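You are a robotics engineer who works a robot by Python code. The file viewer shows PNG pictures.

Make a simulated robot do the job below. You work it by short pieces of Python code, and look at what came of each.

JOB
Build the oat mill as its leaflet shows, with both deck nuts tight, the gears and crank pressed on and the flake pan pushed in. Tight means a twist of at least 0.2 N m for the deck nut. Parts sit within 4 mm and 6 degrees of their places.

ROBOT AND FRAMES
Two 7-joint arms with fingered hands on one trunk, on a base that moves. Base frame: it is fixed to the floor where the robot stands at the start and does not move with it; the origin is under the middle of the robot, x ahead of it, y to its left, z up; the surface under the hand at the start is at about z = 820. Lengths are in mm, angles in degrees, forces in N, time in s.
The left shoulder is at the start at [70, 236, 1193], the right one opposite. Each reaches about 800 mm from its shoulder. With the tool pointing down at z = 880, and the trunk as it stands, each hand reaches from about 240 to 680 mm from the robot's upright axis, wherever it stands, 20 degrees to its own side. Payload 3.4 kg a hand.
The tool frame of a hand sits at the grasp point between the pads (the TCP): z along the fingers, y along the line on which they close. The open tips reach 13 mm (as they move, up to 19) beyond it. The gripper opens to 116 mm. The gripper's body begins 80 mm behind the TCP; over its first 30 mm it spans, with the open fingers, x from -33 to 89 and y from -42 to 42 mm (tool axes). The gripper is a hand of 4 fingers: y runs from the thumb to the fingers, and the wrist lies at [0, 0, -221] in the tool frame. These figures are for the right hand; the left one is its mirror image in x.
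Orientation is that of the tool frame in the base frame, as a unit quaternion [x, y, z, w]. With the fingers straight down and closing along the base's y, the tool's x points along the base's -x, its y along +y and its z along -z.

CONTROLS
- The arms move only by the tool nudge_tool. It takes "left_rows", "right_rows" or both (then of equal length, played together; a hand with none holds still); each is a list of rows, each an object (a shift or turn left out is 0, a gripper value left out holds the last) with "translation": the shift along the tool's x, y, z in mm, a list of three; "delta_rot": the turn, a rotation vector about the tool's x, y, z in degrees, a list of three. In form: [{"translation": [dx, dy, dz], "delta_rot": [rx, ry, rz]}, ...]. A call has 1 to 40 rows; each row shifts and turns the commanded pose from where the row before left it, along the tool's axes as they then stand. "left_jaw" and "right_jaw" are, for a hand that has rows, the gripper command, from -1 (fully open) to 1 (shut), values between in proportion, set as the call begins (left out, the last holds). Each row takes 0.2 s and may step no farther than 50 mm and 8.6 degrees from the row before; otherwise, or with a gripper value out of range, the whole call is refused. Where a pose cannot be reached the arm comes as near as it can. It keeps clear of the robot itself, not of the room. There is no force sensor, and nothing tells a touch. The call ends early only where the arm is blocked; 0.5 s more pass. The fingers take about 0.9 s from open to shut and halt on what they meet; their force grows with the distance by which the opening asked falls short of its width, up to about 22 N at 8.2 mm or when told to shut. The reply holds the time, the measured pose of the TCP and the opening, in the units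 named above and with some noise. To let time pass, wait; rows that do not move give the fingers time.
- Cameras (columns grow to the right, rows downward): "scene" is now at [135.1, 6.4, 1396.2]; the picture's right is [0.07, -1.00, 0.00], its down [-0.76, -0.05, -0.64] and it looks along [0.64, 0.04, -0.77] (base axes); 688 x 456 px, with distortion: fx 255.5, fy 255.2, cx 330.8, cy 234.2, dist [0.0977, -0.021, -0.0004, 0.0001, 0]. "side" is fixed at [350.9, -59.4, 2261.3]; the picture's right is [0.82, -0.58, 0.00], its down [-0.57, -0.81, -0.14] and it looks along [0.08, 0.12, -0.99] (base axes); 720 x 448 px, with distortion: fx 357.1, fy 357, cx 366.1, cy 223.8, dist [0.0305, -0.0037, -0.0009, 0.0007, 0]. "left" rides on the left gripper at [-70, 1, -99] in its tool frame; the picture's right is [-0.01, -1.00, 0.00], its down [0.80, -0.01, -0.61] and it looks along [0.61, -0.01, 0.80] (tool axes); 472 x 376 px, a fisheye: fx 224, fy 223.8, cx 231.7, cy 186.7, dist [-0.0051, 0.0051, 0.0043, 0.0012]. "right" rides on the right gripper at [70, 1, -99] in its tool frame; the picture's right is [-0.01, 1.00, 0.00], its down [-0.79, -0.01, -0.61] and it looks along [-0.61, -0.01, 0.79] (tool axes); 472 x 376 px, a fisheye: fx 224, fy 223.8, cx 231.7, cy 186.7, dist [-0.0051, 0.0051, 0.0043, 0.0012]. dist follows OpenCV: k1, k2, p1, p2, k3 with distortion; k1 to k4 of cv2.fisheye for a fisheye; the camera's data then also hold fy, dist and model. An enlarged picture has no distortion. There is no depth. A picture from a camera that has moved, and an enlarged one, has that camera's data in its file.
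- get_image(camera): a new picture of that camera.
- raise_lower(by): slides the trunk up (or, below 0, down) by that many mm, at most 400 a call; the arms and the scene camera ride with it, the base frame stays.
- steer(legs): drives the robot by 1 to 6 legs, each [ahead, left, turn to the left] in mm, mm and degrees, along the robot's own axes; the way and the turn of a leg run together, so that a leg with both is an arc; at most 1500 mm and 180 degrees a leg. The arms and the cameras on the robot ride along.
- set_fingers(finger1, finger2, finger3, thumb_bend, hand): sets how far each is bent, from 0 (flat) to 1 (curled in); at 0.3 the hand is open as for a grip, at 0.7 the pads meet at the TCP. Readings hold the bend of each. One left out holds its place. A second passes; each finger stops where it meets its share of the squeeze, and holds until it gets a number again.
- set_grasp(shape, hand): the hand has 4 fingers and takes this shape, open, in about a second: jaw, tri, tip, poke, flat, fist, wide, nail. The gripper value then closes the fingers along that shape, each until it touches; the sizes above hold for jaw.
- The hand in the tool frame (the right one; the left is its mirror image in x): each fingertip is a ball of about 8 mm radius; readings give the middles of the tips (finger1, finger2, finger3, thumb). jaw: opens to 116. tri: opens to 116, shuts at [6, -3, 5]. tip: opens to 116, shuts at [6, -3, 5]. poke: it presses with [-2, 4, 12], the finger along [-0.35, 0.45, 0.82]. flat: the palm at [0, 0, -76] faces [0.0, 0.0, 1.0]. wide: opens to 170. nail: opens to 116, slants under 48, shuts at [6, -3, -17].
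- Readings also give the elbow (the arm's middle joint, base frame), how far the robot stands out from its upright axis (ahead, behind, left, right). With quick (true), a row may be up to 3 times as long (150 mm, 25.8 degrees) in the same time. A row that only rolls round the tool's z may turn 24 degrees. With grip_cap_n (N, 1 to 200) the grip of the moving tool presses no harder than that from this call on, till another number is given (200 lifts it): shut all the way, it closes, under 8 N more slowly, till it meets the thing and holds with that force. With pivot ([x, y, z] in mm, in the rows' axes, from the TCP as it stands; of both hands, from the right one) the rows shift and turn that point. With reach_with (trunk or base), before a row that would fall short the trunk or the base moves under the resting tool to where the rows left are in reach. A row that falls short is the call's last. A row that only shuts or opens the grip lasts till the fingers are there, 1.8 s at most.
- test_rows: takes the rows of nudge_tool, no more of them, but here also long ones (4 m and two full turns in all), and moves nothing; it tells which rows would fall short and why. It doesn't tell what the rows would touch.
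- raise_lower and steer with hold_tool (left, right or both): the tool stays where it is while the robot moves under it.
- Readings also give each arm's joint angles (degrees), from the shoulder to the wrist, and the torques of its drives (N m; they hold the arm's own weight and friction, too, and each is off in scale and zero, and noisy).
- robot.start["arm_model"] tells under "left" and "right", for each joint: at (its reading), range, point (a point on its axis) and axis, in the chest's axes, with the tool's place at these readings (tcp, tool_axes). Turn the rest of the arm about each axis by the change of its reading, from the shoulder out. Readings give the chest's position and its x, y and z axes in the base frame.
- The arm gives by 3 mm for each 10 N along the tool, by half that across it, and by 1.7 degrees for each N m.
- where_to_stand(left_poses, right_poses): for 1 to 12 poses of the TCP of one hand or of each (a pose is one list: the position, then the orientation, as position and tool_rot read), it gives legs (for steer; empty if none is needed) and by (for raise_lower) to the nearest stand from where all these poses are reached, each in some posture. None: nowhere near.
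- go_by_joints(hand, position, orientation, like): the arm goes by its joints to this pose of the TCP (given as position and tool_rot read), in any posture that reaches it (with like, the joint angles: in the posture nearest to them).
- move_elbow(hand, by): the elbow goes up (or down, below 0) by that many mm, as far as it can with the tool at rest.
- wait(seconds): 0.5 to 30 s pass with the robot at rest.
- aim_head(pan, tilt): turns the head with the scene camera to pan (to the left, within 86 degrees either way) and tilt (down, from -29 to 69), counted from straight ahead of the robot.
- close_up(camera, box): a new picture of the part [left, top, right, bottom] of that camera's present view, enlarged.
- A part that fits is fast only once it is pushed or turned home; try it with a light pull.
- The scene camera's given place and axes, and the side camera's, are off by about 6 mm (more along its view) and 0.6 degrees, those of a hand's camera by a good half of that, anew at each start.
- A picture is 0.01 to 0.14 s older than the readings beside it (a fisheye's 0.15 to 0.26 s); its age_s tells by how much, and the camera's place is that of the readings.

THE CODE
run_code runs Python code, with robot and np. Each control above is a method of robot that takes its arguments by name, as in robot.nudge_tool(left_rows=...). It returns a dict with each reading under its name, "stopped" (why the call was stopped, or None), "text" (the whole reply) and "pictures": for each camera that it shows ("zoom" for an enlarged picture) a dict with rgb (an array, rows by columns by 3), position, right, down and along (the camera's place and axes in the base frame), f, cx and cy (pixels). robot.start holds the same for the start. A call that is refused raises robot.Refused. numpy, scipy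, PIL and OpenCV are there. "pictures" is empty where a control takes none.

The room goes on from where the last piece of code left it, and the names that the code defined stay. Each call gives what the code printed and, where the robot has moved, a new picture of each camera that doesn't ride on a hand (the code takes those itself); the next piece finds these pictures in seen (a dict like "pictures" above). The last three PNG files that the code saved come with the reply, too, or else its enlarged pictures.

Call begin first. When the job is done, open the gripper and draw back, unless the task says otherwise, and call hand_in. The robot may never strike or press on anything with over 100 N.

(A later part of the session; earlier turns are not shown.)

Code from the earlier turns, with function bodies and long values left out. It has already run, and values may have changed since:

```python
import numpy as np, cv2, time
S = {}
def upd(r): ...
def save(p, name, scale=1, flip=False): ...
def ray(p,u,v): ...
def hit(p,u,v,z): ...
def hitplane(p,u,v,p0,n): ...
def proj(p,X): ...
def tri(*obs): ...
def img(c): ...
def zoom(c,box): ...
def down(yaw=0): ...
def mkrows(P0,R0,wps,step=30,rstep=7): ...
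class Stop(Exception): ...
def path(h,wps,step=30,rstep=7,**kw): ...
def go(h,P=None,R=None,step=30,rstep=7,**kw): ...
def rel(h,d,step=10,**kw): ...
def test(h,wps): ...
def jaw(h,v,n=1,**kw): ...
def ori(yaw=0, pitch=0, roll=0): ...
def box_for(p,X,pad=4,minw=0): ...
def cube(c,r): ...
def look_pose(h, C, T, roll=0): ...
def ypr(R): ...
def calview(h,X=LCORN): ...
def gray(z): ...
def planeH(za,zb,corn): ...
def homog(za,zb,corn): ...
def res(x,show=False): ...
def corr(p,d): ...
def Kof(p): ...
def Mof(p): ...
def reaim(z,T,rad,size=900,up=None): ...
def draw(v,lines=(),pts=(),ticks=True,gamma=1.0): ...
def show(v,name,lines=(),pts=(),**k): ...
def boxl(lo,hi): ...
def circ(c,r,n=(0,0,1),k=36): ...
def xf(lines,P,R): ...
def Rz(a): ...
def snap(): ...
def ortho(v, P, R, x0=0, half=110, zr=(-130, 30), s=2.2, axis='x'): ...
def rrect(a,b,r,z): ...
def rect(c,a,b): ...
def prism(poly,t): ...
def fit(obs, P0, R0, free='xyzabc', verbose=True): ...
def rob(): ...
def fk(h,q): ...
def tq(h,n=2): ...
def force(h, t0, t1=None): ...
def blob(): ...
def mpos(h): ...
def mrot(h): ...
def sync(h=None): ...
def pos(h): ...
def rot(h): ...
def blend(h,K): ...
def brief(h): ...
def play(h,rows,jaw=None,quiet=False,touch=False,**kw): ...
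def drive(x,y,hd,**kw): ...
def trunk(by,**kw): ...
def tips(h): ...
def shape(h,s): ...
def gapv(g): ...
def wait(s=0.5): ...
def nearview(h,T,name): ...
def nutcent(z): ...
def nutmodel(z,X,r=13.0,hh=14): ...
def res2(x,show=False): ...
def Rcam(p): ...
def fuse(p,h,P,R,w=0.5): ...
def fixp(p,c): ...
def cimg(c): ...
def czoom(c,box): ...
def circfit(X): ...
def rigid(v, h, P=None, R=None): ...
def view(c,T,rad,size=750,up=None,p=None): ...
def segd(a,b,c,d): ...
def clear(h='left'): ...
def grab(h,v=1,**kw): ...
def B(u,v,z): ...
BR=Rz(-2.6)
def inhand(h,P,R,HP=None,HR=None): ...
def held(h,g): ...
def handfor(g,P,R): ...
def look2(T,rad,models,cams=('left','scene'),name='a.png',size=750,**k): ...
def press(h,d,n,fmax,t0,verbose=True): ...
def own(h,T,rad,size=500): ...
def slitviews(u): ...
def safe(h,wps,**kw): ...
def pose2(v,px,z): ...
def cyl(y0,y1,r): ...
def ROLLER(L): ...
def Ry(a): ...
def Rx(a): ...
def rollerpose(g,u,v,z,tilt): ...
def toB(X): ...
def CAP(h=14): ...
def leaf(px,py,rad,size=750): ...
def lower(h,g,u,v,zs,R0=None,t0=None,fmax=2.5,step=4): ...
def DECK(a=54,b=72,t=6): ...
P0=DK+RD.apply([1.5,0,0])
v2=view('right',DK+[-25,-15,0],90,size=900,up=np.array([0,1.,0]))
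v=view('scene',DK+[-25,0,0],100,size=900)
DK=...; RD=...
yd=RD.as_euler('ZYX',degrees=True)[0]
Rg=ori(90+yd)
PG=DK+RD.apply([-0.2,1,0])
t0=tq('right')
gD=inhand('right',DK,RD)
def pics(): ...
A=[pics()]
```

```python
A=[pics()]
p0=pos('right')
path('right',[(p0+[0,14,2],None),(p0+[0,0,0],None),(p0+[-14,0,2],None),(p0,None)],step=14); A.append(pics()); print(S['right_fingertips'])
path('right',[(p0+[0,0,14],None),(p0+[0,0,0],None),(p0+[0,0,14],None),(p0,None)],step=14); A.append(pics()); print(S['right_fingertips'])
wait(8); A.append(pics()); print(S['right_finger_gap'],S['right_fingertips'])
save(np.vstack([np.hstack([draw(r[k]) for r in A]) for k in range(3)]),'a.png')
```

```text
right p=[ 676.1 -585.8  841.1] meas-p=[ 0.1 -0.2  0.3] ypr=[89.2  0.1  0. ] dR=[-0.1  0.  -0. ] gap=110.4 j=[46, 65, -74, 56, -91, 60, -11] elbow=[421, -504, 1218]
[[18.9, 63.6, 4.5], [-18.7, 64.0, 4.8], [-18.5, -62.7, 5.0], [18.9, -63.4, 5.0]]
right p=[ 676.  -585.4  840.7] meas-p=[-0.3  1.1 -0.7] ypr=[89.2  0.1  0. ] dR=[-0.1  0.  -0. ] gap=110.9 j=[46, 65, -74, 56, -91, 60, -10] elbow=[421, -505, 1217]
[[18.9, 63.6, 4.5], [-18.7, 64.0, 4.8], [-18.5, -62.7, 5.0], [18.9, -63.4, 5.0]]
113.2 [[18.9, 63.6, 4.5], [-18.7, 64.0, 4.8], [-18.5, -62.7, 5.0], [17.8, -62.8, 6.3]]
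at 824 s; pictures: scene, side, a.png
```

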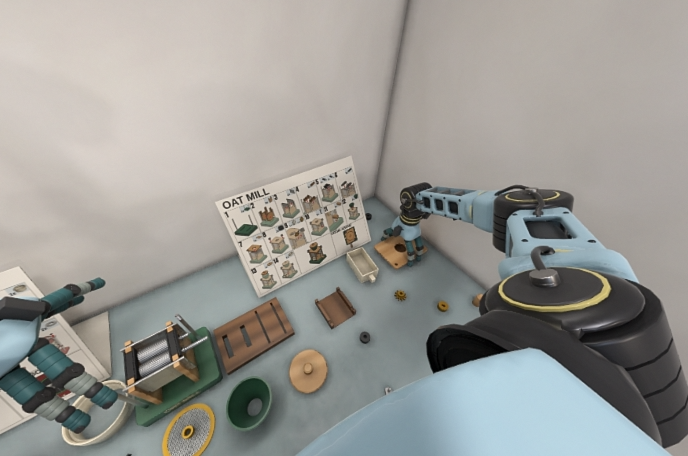

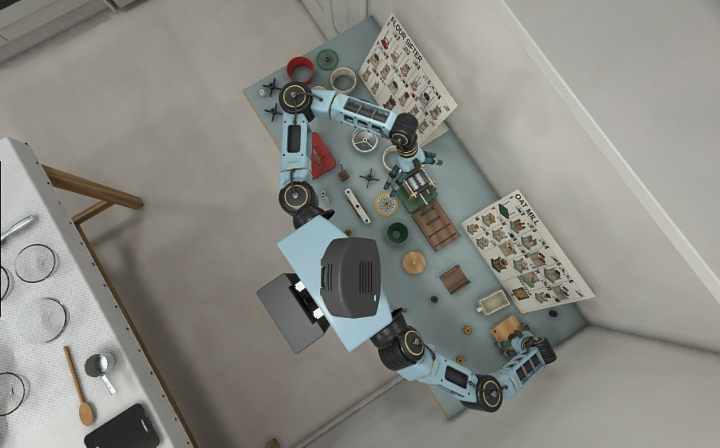

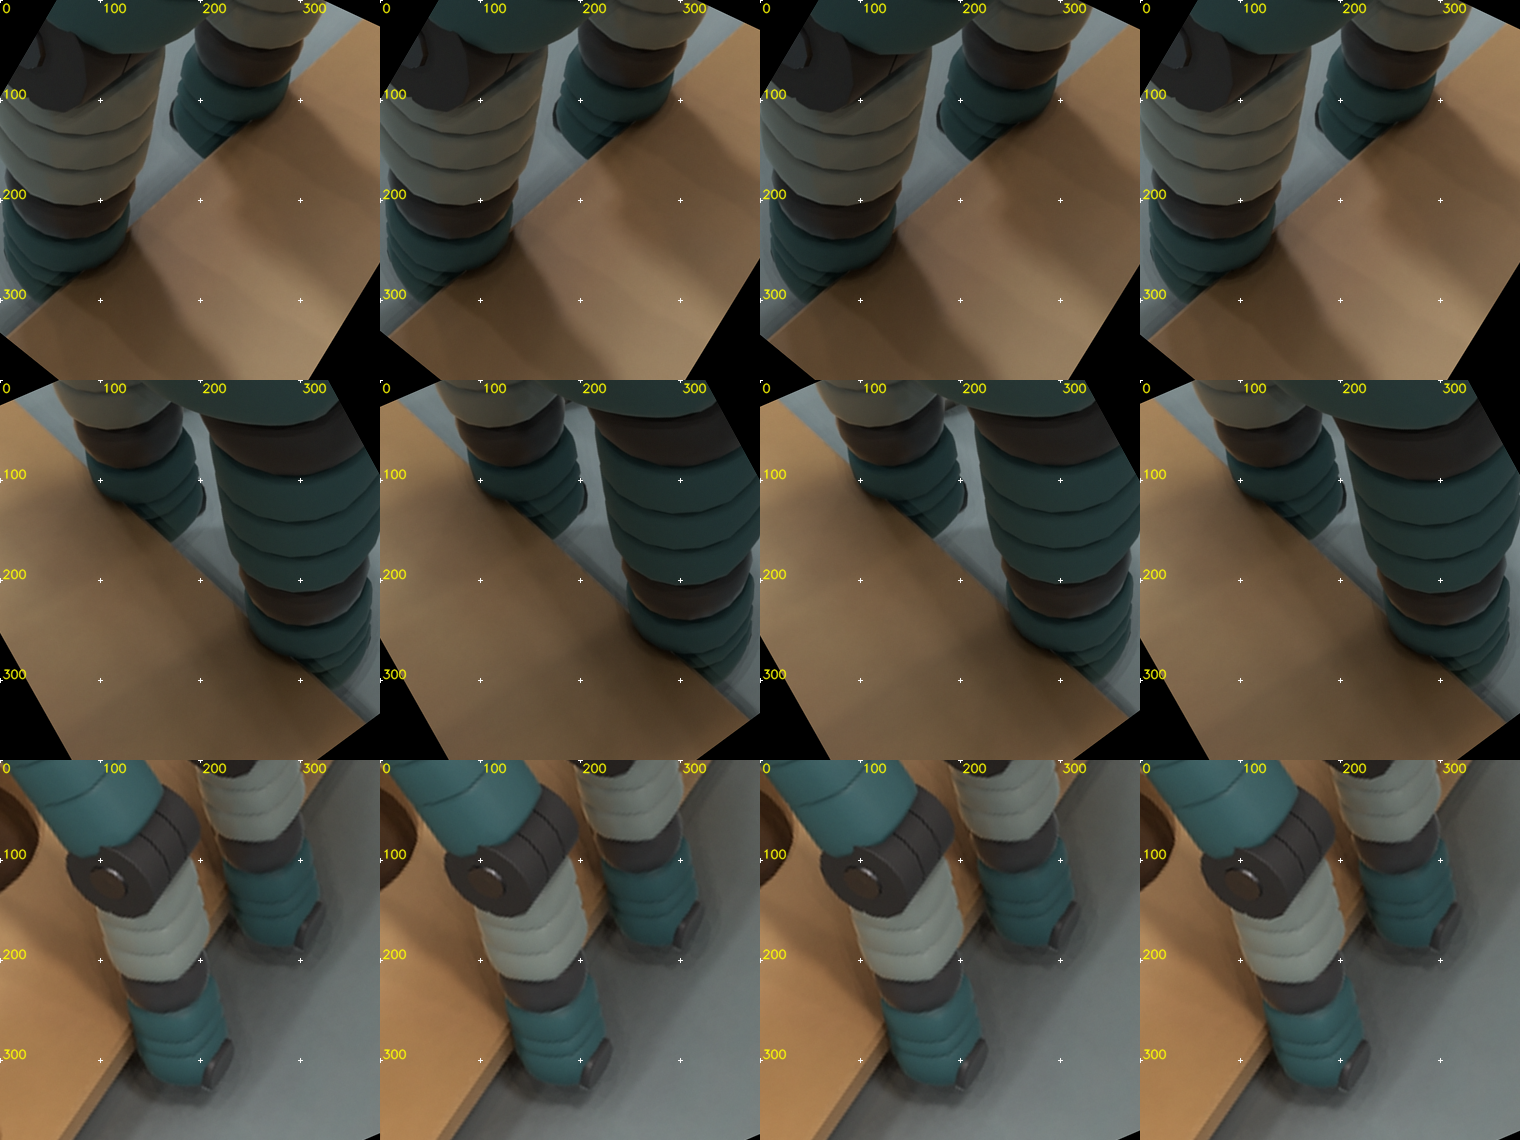

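```python
def jitter(n=6):
    I=[];G=[]
    for i in range(n):
        wait(0.5); I.append(cv2.GaussianBlur(np.asarray(img('right')['rgb']).astype(np.float32).mean(2),(0,0),1.2)); G.append(S['right_finger_gap'])
    I=np.array([i/i.mean() for i in I]); sd=I.std(0); print('gap',G,'jit',np.percentile(sd,[50,99,99.8])*100); return sd
s1=jitter()
go('right',p0+[0,0,-5.7],step=3,touch=True,quiet=True)
jaw('right',-1,n=3,touch=True,quiet=True)
grab('right',gapv(108.5),grip_cap_n=200)
go('right',p0,step=3,quiet=True)
s2=jitter(); print(S['right_fingertips'])
save(np.clip(np.hstack([s1,s2])*2500,0,255).astype(np.uint8)[:,:,None].repeat(3,2),'b.png')
A=[A[0],pics()]
save(np.vstack([np.hstack([draw(r[k]) for r in A]) for k in range(3)]),'a.png')
```

```text
gap [113.2, 113.2, 113.2, 113.2, 111.4, 111.4] jit [ 0.3  5.6 16.7]
gap 112.7 [[19.3, 62.2, 6.8], [-19.1, 61.8, 6.3], [-18.9, -63.3, 5.0], [18.9, -62.1, 4.3]] meas-p [0.3 1.2 1.1]
gap [112.7, 112.7, 112.7, 112.7, 112.7, 112.7] jit [0.3 0.6 0.8]
[[19.3, 62.2, 6.8], [-19.1, 61.8, 6.3], [-18.7, -62.3, 5.0], [18.9, -62.1, 4.3]]
at 835 s; pictures: scene, side, b.png, a.png
```

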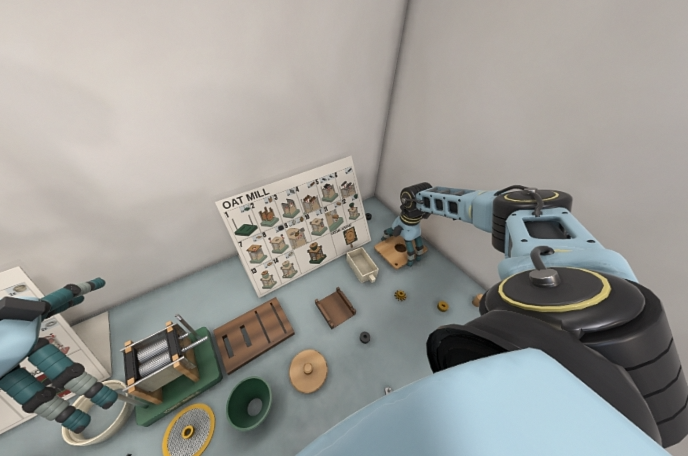

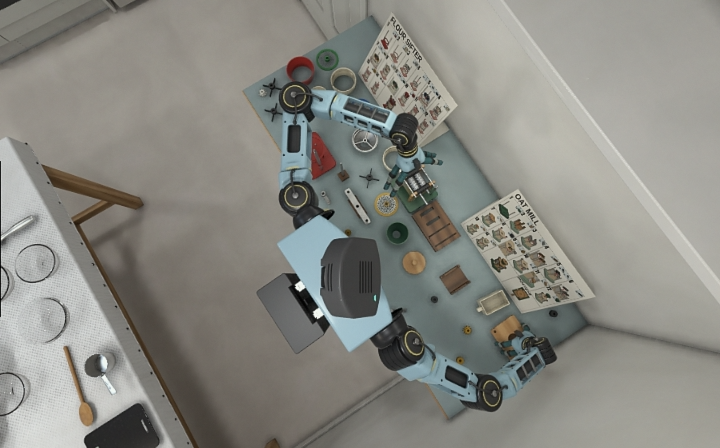

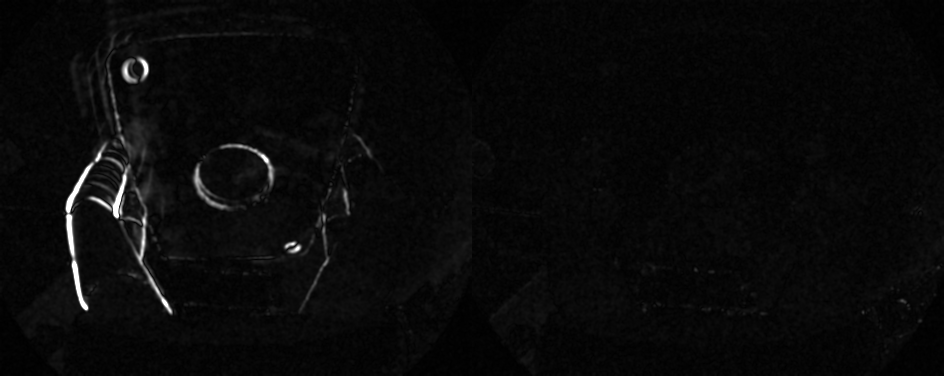

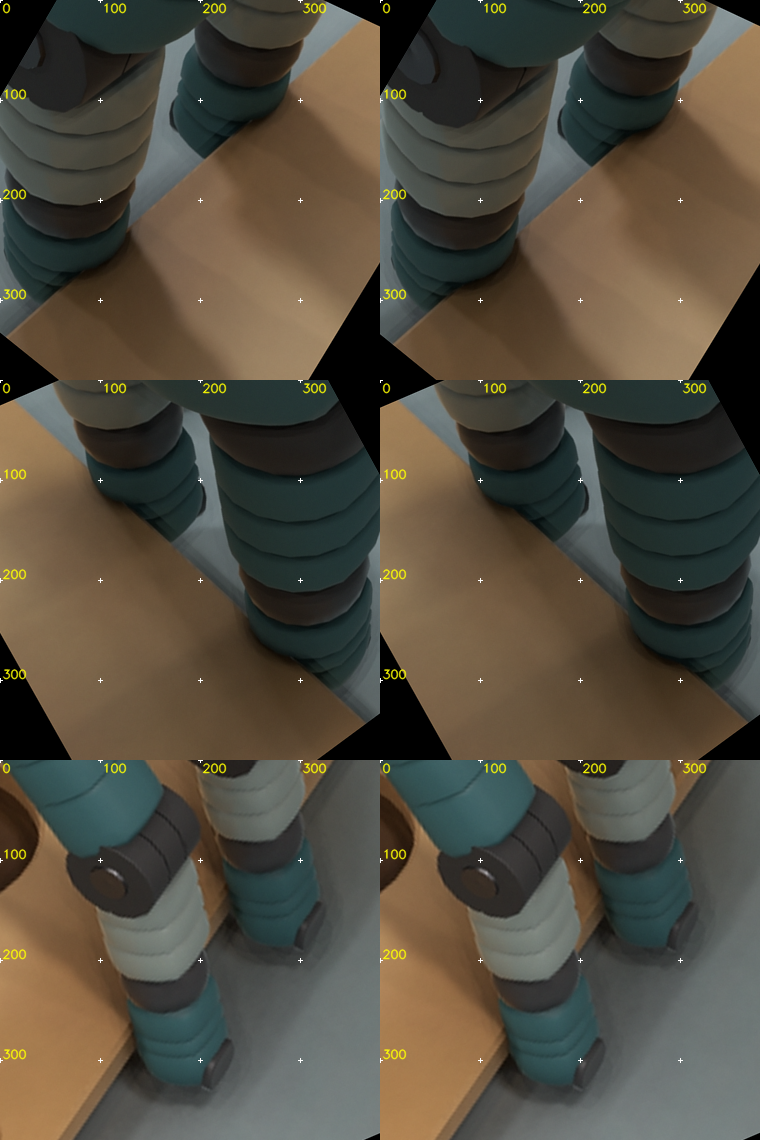

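```python
def chk(h,lo):
    if S[h+'_finger_gap']<lo: raise Stop('lost grip %s'%S[h+'_finger_gap'])
def ownimg(h='right'): return cv2.GaussianBlur(np.asarray(img(h)['rgb']).astype(np.float32).mean(2),(0,0),1.0)
A=[pics()]
path('right',[(p0+[0,20,3],None),(p0,None),(p0+[-20,0,3],None),(p0,None),(p0+[0,0,20],None),(p0,None)],step=20,quiet=True); chk('right',105); A.append(pics())
print(S['right_finger_gap'],S['right_fingertips'])
P,R=handfor(gD,B(0,0,160),BR)
test('right',[([660,-520,900],None),([640,-250,915],None),([700,-100,1010],R),(P,R),(P-[0,0,45],R)])
safe('right',[([670,-575,880],None),([660,-540,900],None)],step=10); chk('right',105); A.append(pics())
save(np.vstack([np.hstack([draw(r[k]) for r in A]) for k in range(2)]),'a.png')
```

```text
113.8 [[19.3, 62.2, 6.8], [-19.1, 61.8, 6.3], [-19.3, -61.2, 4.9], [19.9, -61.7, 5.4]]
20 rows: right hand would fall short: row 18, 19, 20 (row 18: the arm would meet the other arm; short by 7.0 mm and 0.0 degrees; the last pose is in reach with the trunk moved by -150.0 mm; with reach_with the robot looks for a place from which the rows are in reach)
right fingertips at the last pose, as now bent (base frame): [[649.0, 95.0, 957.0], [651.0, 133.0, 957.0], [775.0, 127.0, 957.0], [773.0, 89.0, 957.0]]
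right p=[ 659.9 -540.1  900.3] meas-p=[-0.1 -0.1  0.4] ypr=[89.2  0.1  0. ] dR=[-0. -0. -0.] gap=113.9 j=[46, 78, -72, 82, -96, 64, 5] elbow=[385, -527, 1254]
at 840 s; pictures: scene, side, a.png
```

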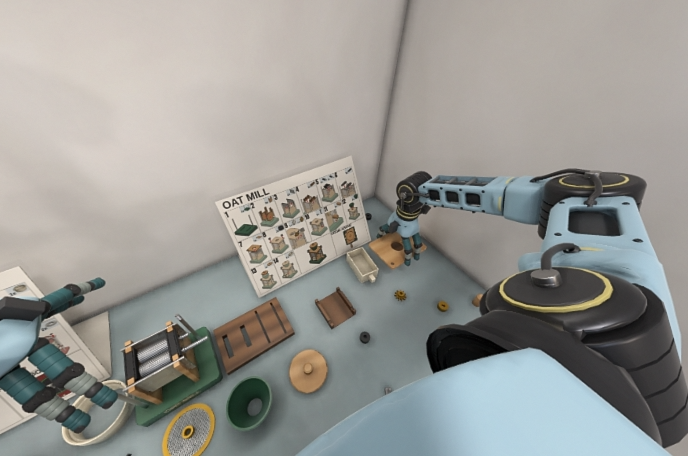

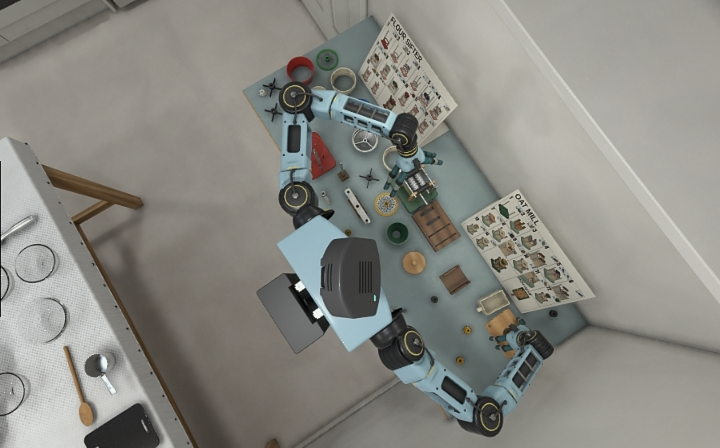

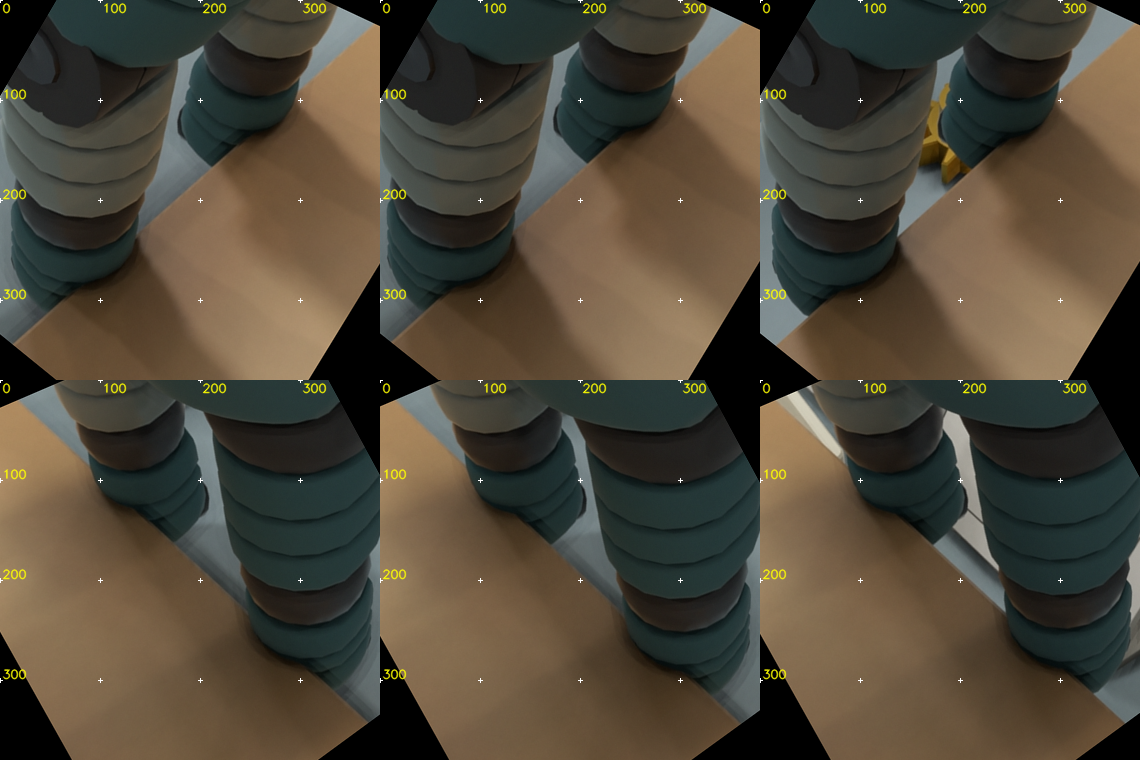

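```python
w1=own('right',[15,0,0],85,750)
path('right',[([672,-580,865],None),(p0+[0,0,4],None)],step=12,quiet=True); print(S['right_finger_gap'],S['right_fingertips'])
w2=own('right',[15,0,0],85,750); sv=view('scene',pos('right'),90)
show([w1,w2],'a.png',[xf(DECK(56,72),*gD)]); show(sv,'b.png',[xf(DECK(56,72),*held('right',gD))])
```

```text
113.9 [[19.3, 62.2, 6.8], [-19.1, 61.8, 6.3], [-18.8, -62.5, 5.3], [19.9, -61.7, 5.4]]
at 842 s; pictures: scene, side, a.png, b.png
```

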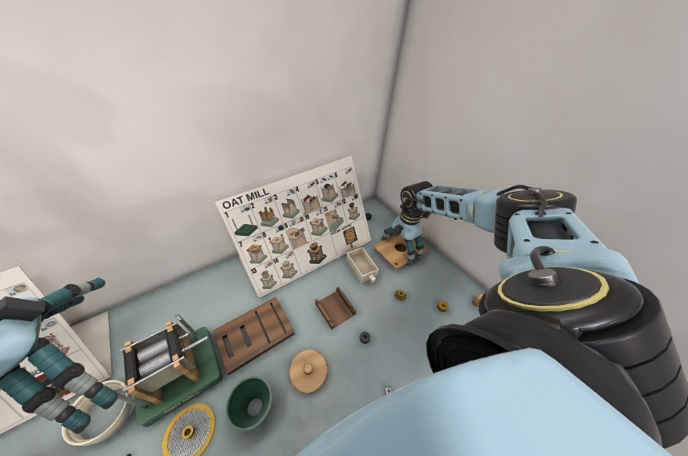

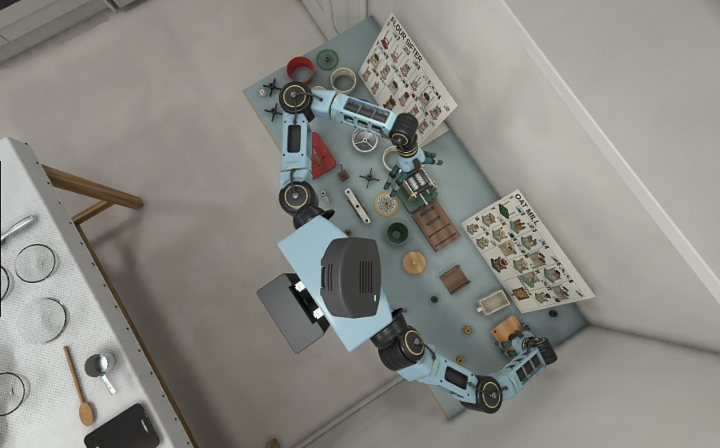

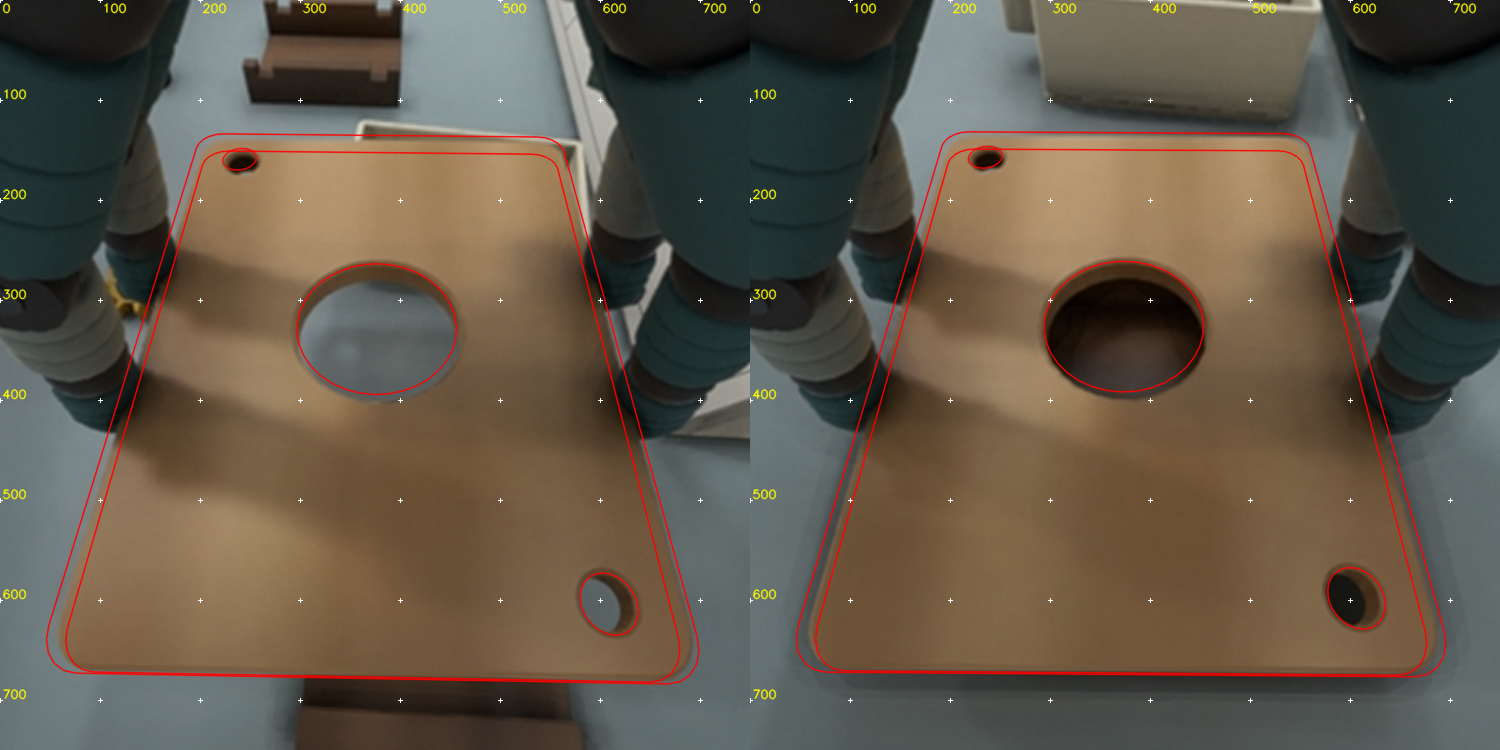

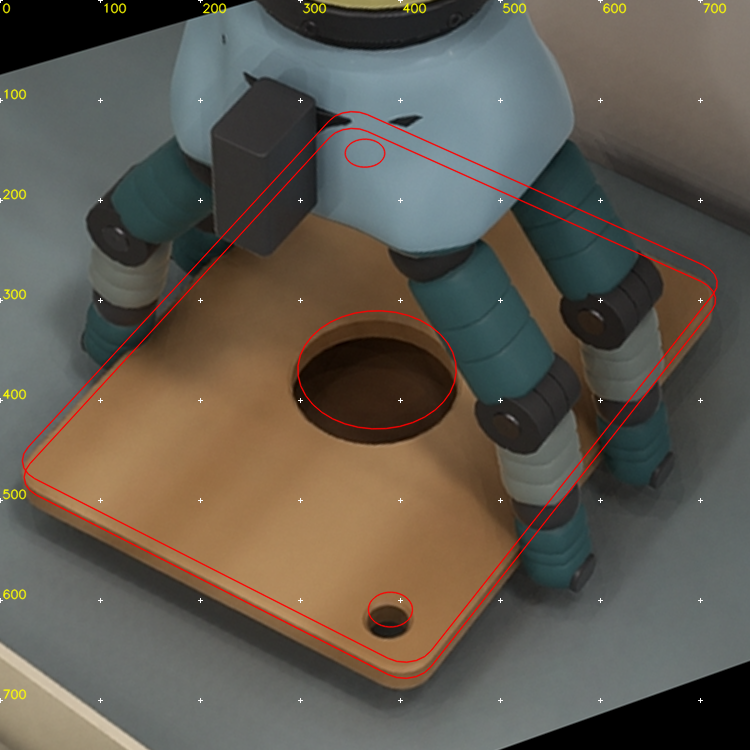

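```python
go('right',p0+[0,0,-3.5],step=3,touch=True,quiet=True)
jaw('right',-1,n=3,touch=True,quiet=True)
go('right',p0+[0,0,30],step=8,quiet=True); go('right',[660,-540,930],step=20,quiet=True)
ims=[]
for s in ('tri','tip','nail'):
    shape('right',s); print(s,'open',S['right_fingertips'],S['right_bend'])
    for g in (40,20):
        jaw('right',gapv(g),quiet=True,grip_cap_n=200); wait(0.5); print(s,g,S['right_finger_gap'],S['right_fingertips'],S['right_bend'])
    ims.append(draw(view('scene',pos('right')+[0,0,30],90,500)))
shape('right','jaw')
save(np.hstack(ims),'a.png')
```

```text
tri open [[18.9, 66.4, 5.3], [-18.8, 65.0, 4.8], [-18.8, -66.4, 4.4], [18.2, -65.8, 4.4]] [0.3, 0.3, 0.3, 0.23]
tri 40 39.3 [[18.8, 27.7, 4.4], [-19.2, 28.1, 4.7], [-18.9, -28.1, 5.4], [19.2, -28.0, 5.4]] [0.56, 0.56, 0.57, 0.56]
tri 20 20.1 [[19.3, 18.1, 5.3], [-19.1, 18.4, 3.9], [-19.0, -18.2, 4.1], [18.6, -18.7, 4.0]] [0.63, 0.63, 0.63, 0.63]
tip open [[19.0, 64.9, 4.9], [-19.4, 63.5, 5.4], [-19.2, -64.2, 4.6], [18.8, -64.3, 5.4]] [0.31, 0.31, 0.31, 0.31]
tip 40 39.6 [[18.9, 28.2, 5.3], [-19.2, 28.2, 5.2], [-18.6, -27.7, 4.8], [18.7, -27.9, 5.0]] [0.56, 0.56, 0.56, 0.56]
tip 20 19.7 [[19.5, 18.0, 4.9], [-18.6, 18.0, 5.1], [-18.9, -17.2, 3.9], [18.8, -17.6, 4.3]] [0.63, 0.63, 0.63, 0.63]
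nail open [[19.0, 64.2, 5.9], [-19.6, 64.7, 6.0], [-19.5, -64.9, 5.3], [18.9, -65.4, 4.8]] [0.31, 0.31, 0.31, 0.25]
nail 40 40.5 [[18.4, 25.6, -15.2], [-19.3, 25.7, -14.8], [-18.6, -25.6, -14.9], [18.8, -25.7, -15.9]] [0.6, 0.6, 0.6, 0.48]
nail 20 19.4 [[20.1, 18.4, -18.3], [-19.0, 17.6, -18.5], [-19.3, -18.5, -18.3], [19.2, -18.3, -16.7]] [0.69, 0.69, 0.69, 0.48]
at 864 s; pictures: scene, side, a.png
```

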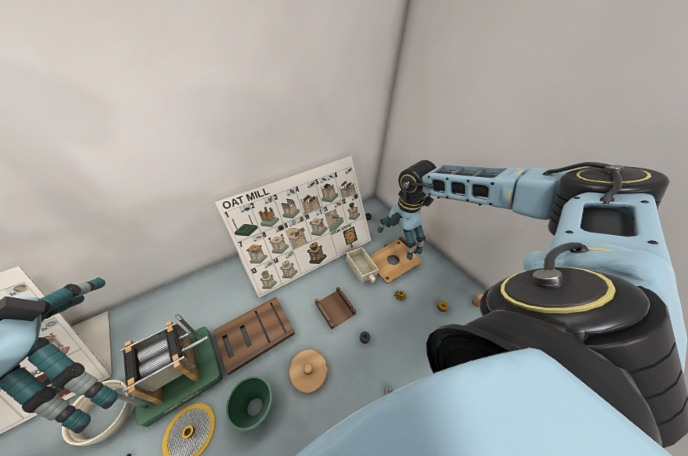

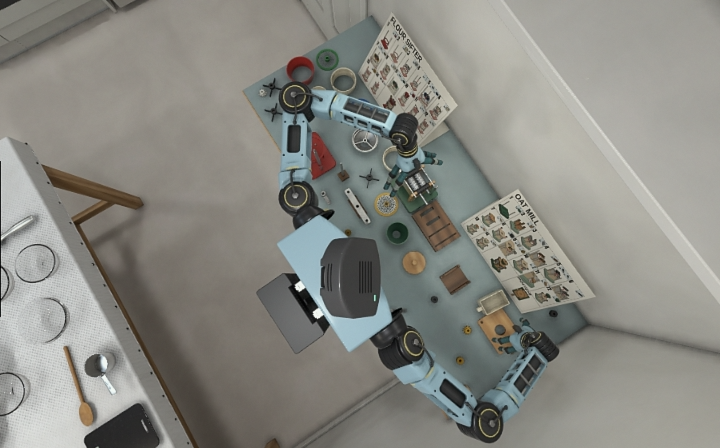

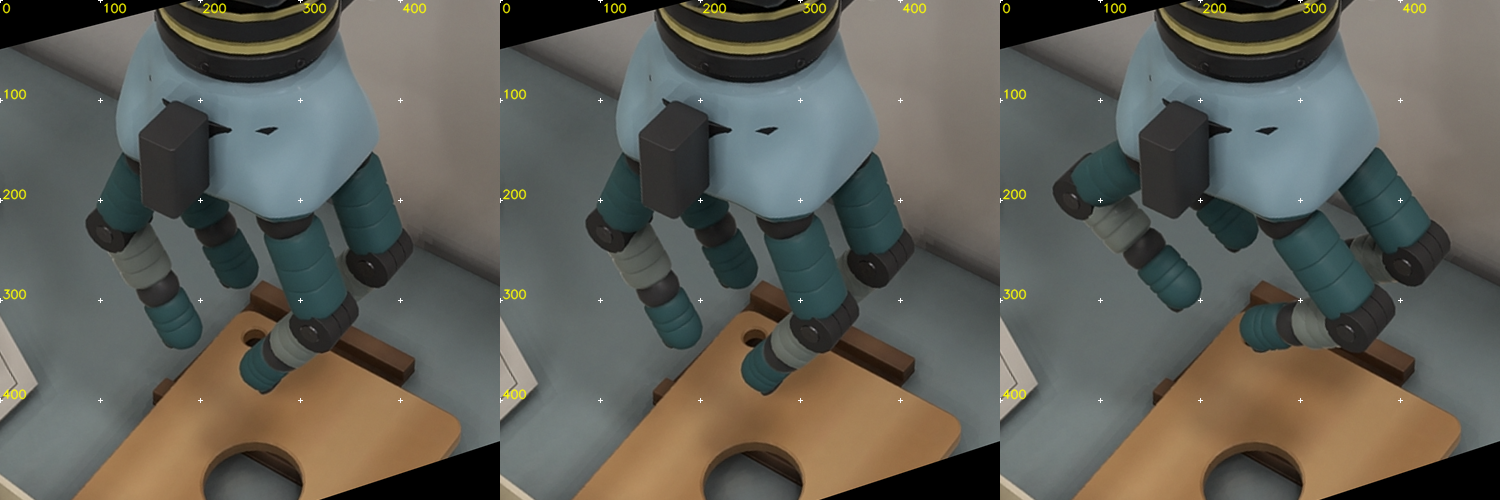

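```python
w=view('right',[650,-540,830],110,size=900,up=np.array([0,1.,0]))
go('right',[660,-420,1040],step=25,quiet=True)
v=view('scene',[655,-540,835],130,size=900); v2=view('right',[650,-520,830],120,size=900,up=np.array([0,1.,0]))
show(w,'a.png'); show(v,'b.png'); show(view('side',[655,-540,835],150,size=800),'c.png')
```

```text
at 866 s; pictures: scene, side, a.png, b.png, c.png
```

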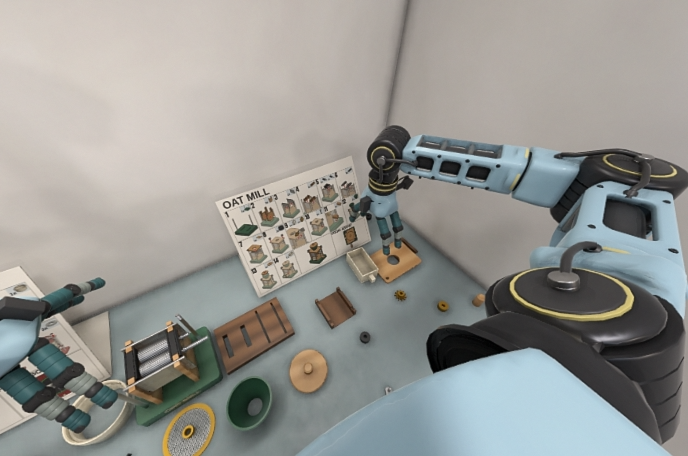

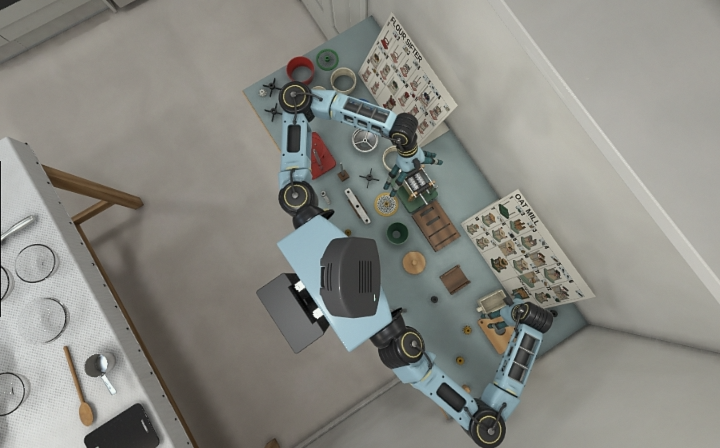

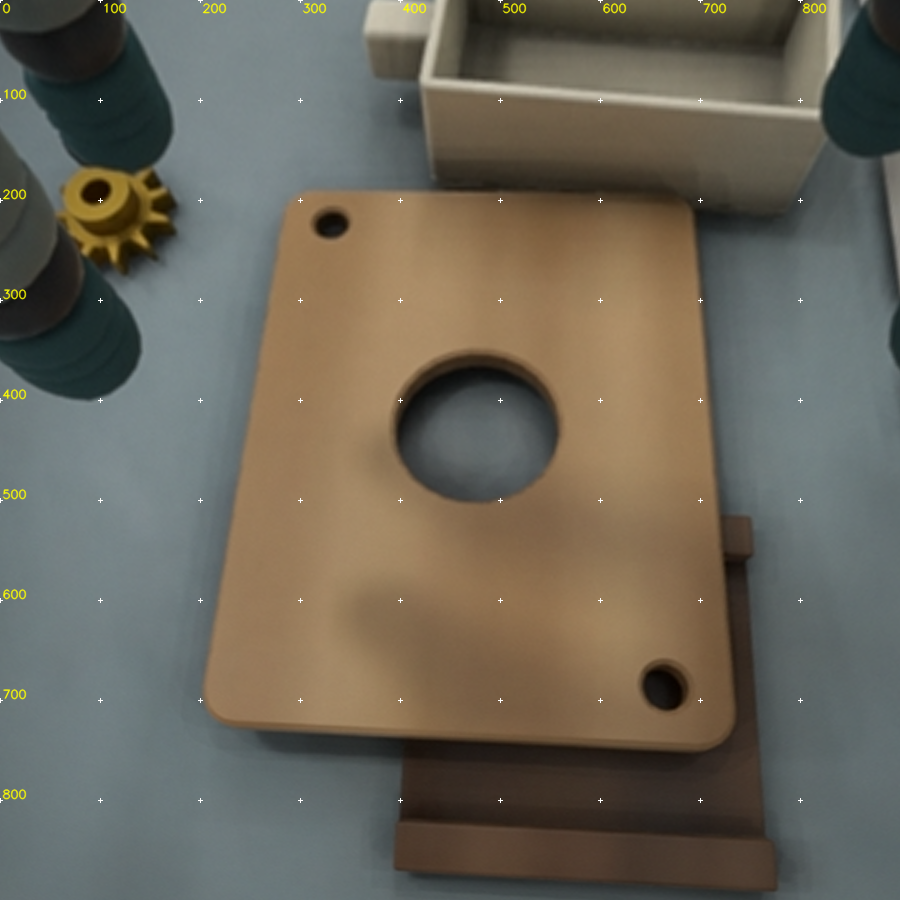

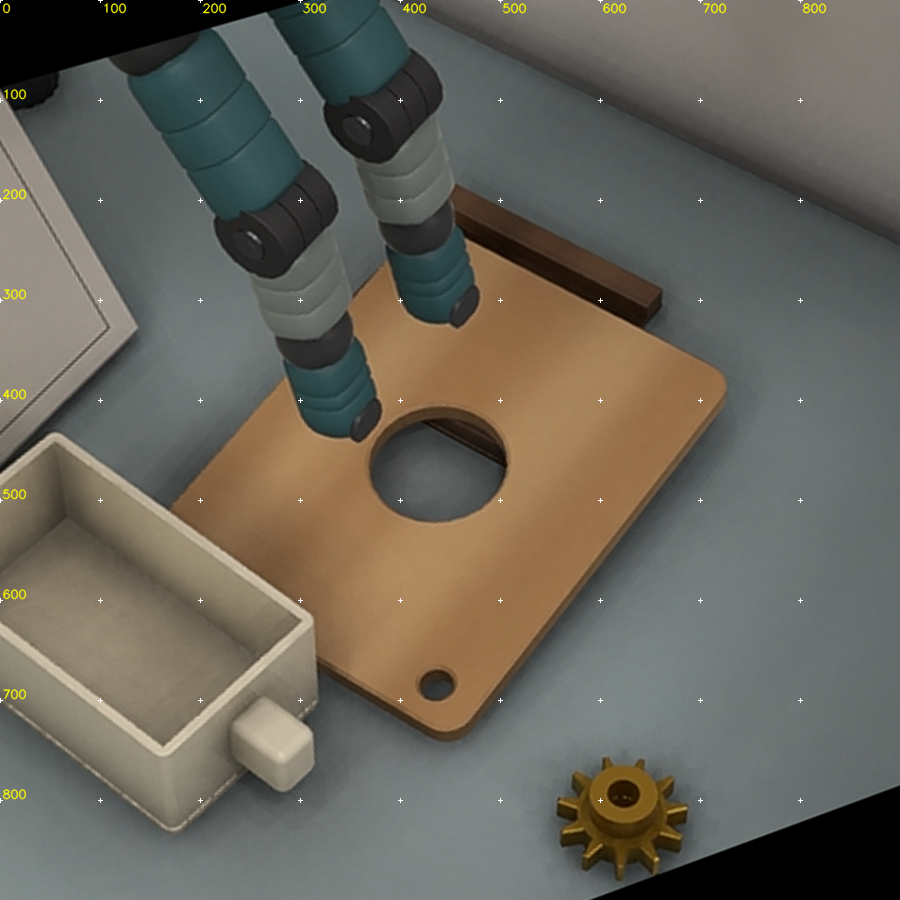

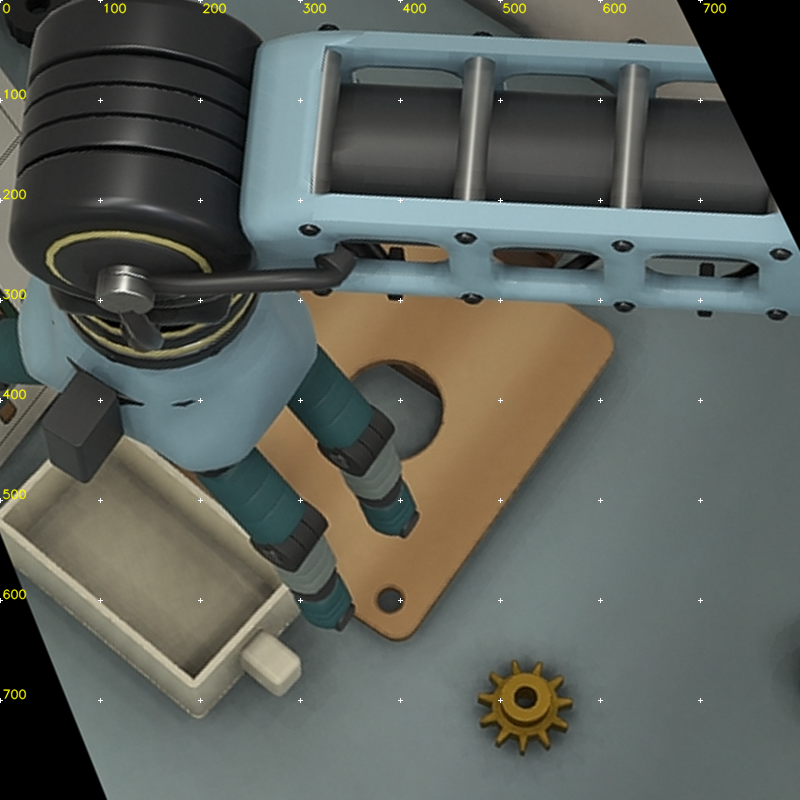

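```python
DK2,RD2=fit([(w,(331,223),[-42,60,0]),(w,(665,684),[42,-60,0]),(w,(476,425),[0,0,0]),(v,(437,684),[-42,60,0]),(v,(439,463),[0,0,0]),
   (w,(210,719),[-53.9,-69.9,0]),(w,(728,742),[53.9,-69.9,0]),(w,(290,197),[-53.9,69.9,0]),(v,(724,381),[-53.9,-69.9,0])],[655,-535,833],Rz(0),free='xyzabc')
show([w,v],'a.png',[xf(DECK(56,72),DK2,RD2)])
go('right',[620,-430,1000],step=25,quiet=True)
def sf(h='right',**k):
    upd(robot.set_fingers(hand=h,**k)); print(k,'->',S[h+'_fingertips'],S[h+'_bend'],S[h+'_finger_gap'])
sf(thumb_bend=0.0,finger1=0.5,finger2=0.5,finger3=0.5)
s1=view('scene',pos('right')+[0,0,30],110,600)
sf(thumb_bend=0.1)
sf(thumb_bend=0.0)
show([s1,own('right',[0,0,-10],130,600)],'b.png')
```

```text
fit [ 656.2 -535.1  833.8] [-2.4 -0.9 -4.9] res [0.7 0.6 0.3 0.4 0.6 0.6 0.8 0.4 0.3]
{'thumb_bend': 0.0, 'finger1': 0.5, 'finger2': 0.5, 'finger3': 0.5} -> [[18.3, 46.5, 7.9], [-18.7, 47.3, 7.1], [-19.6, -45.5, 6.5], [18.5, -92.4, -10.6]] [0.43, 0.43, 0.44, 0.0] 124.9
{'thumb_bend': 0.1} -> [[18.4, 36.7, 5.4], [-19.5, 36.8, 5.4], [-19.1, -36.6, 5.0], [18.9, -83.3, -4.9]] [0.5, 0.5, 0.5, 0.11] 106.6
{'thumb_bend': 0.0} -> [[18.4, 36.7, 5.4], [-19.5, 36.8, 5.4], [-19.1, -36.6, 5.0], [19.4, -92.2, -10.7]] [0.5, 0.5, 0.5, 0.0] 115.4
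at 871 s; pictures: scene, side, a.png, b.png
```

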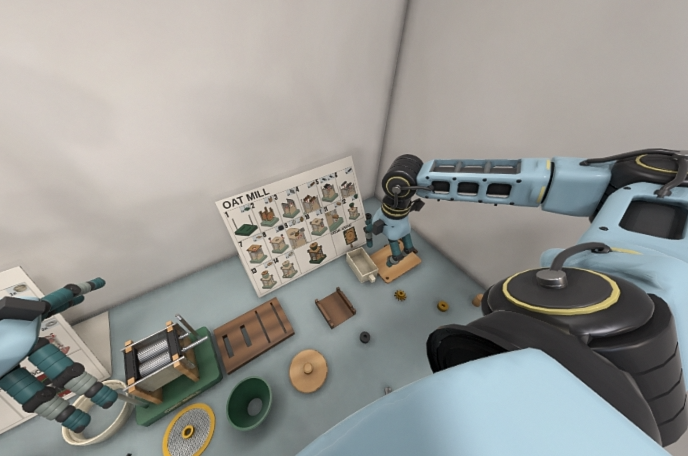

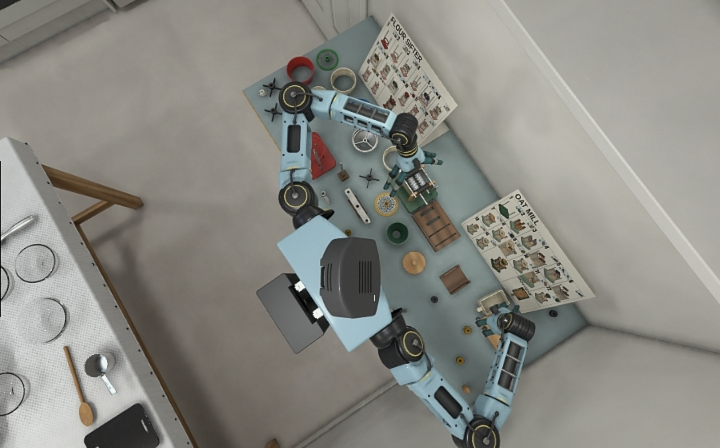

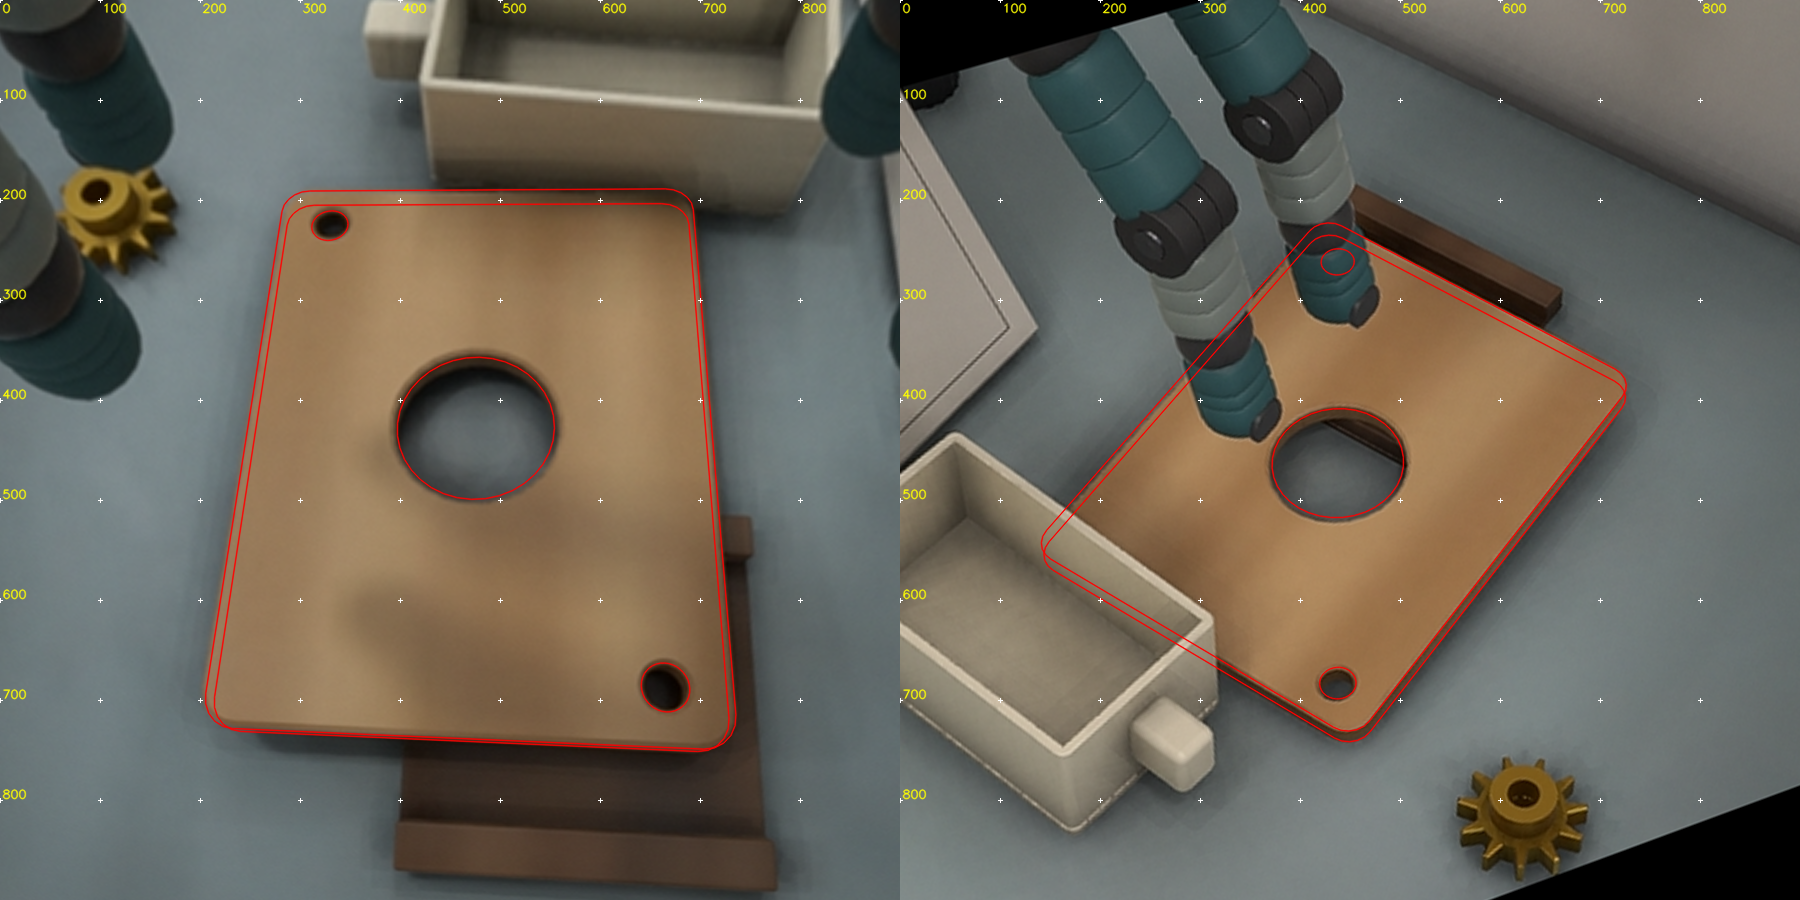

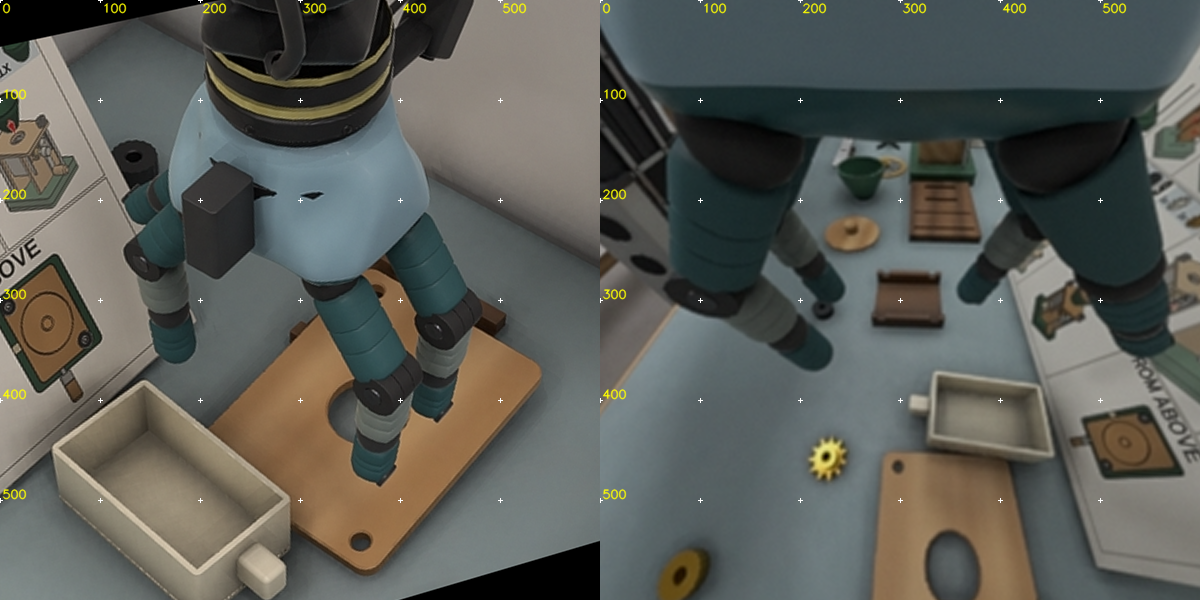

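```python
play('right',[{'translation':[0,0,0]}],grip_cap_n=10,quiet=True)
sf(finger1=0.535,finger2=0.535,finger3=0.525,thumb_bend=0.0); wait(0.5)
DK,RD=DK2,RD2
Rg=RD*ori(90)
def DP(z): return DK+RD.apply([-38,-19,z])
safe('right',[(DP(60),Rg),(DP(25),Rg)],step=20); wait(0.5)
print(RD.inv().apply(tips('right')-DK))
w=view('right',DK+[-25,-10,0],70,size=750,up=np.array([0,1.,0])); v=view('scene',DK+[-20,-10,5],85)
show([w,v],'a.png',[xf(DECK(56,72),DK,RD)],pts=list(tips('right'))+list(tips('right')+RD.apply([0,0,-23.5])))
```

```text
{'finger1': 0.535, 'finger2': 0.535, 'finger3': 0.525, 'thumb_bend': 0.0} -> [[19.3, 32.7, 5.2], [-18.3, 32.4, 4.7], [-18.3, -35.3, 5.6], [19.4, -92.2, -10.7]] [0.53, 0.53, 0.52, 0.0] 111.1
right p=[ 616.5 -550.4  859.8] meas-p=[-0.5 -0.1  0.1] ypr=[87.6  4.8 -0.8] dR=[0.1 0.1 0. ] gap=111.1 j=[44, 82, -80, 88, -102, 54, 14] elbow=[366, -533, 1264]
[[-71.8 -38.8  20.1]
 [-71.6  -1.2  20.6]
 [ -5.9  -0.6  19.7]
 [ 53.1 -38.7  35.6]]
at 875 s; pictures: scene, side, a.png
```

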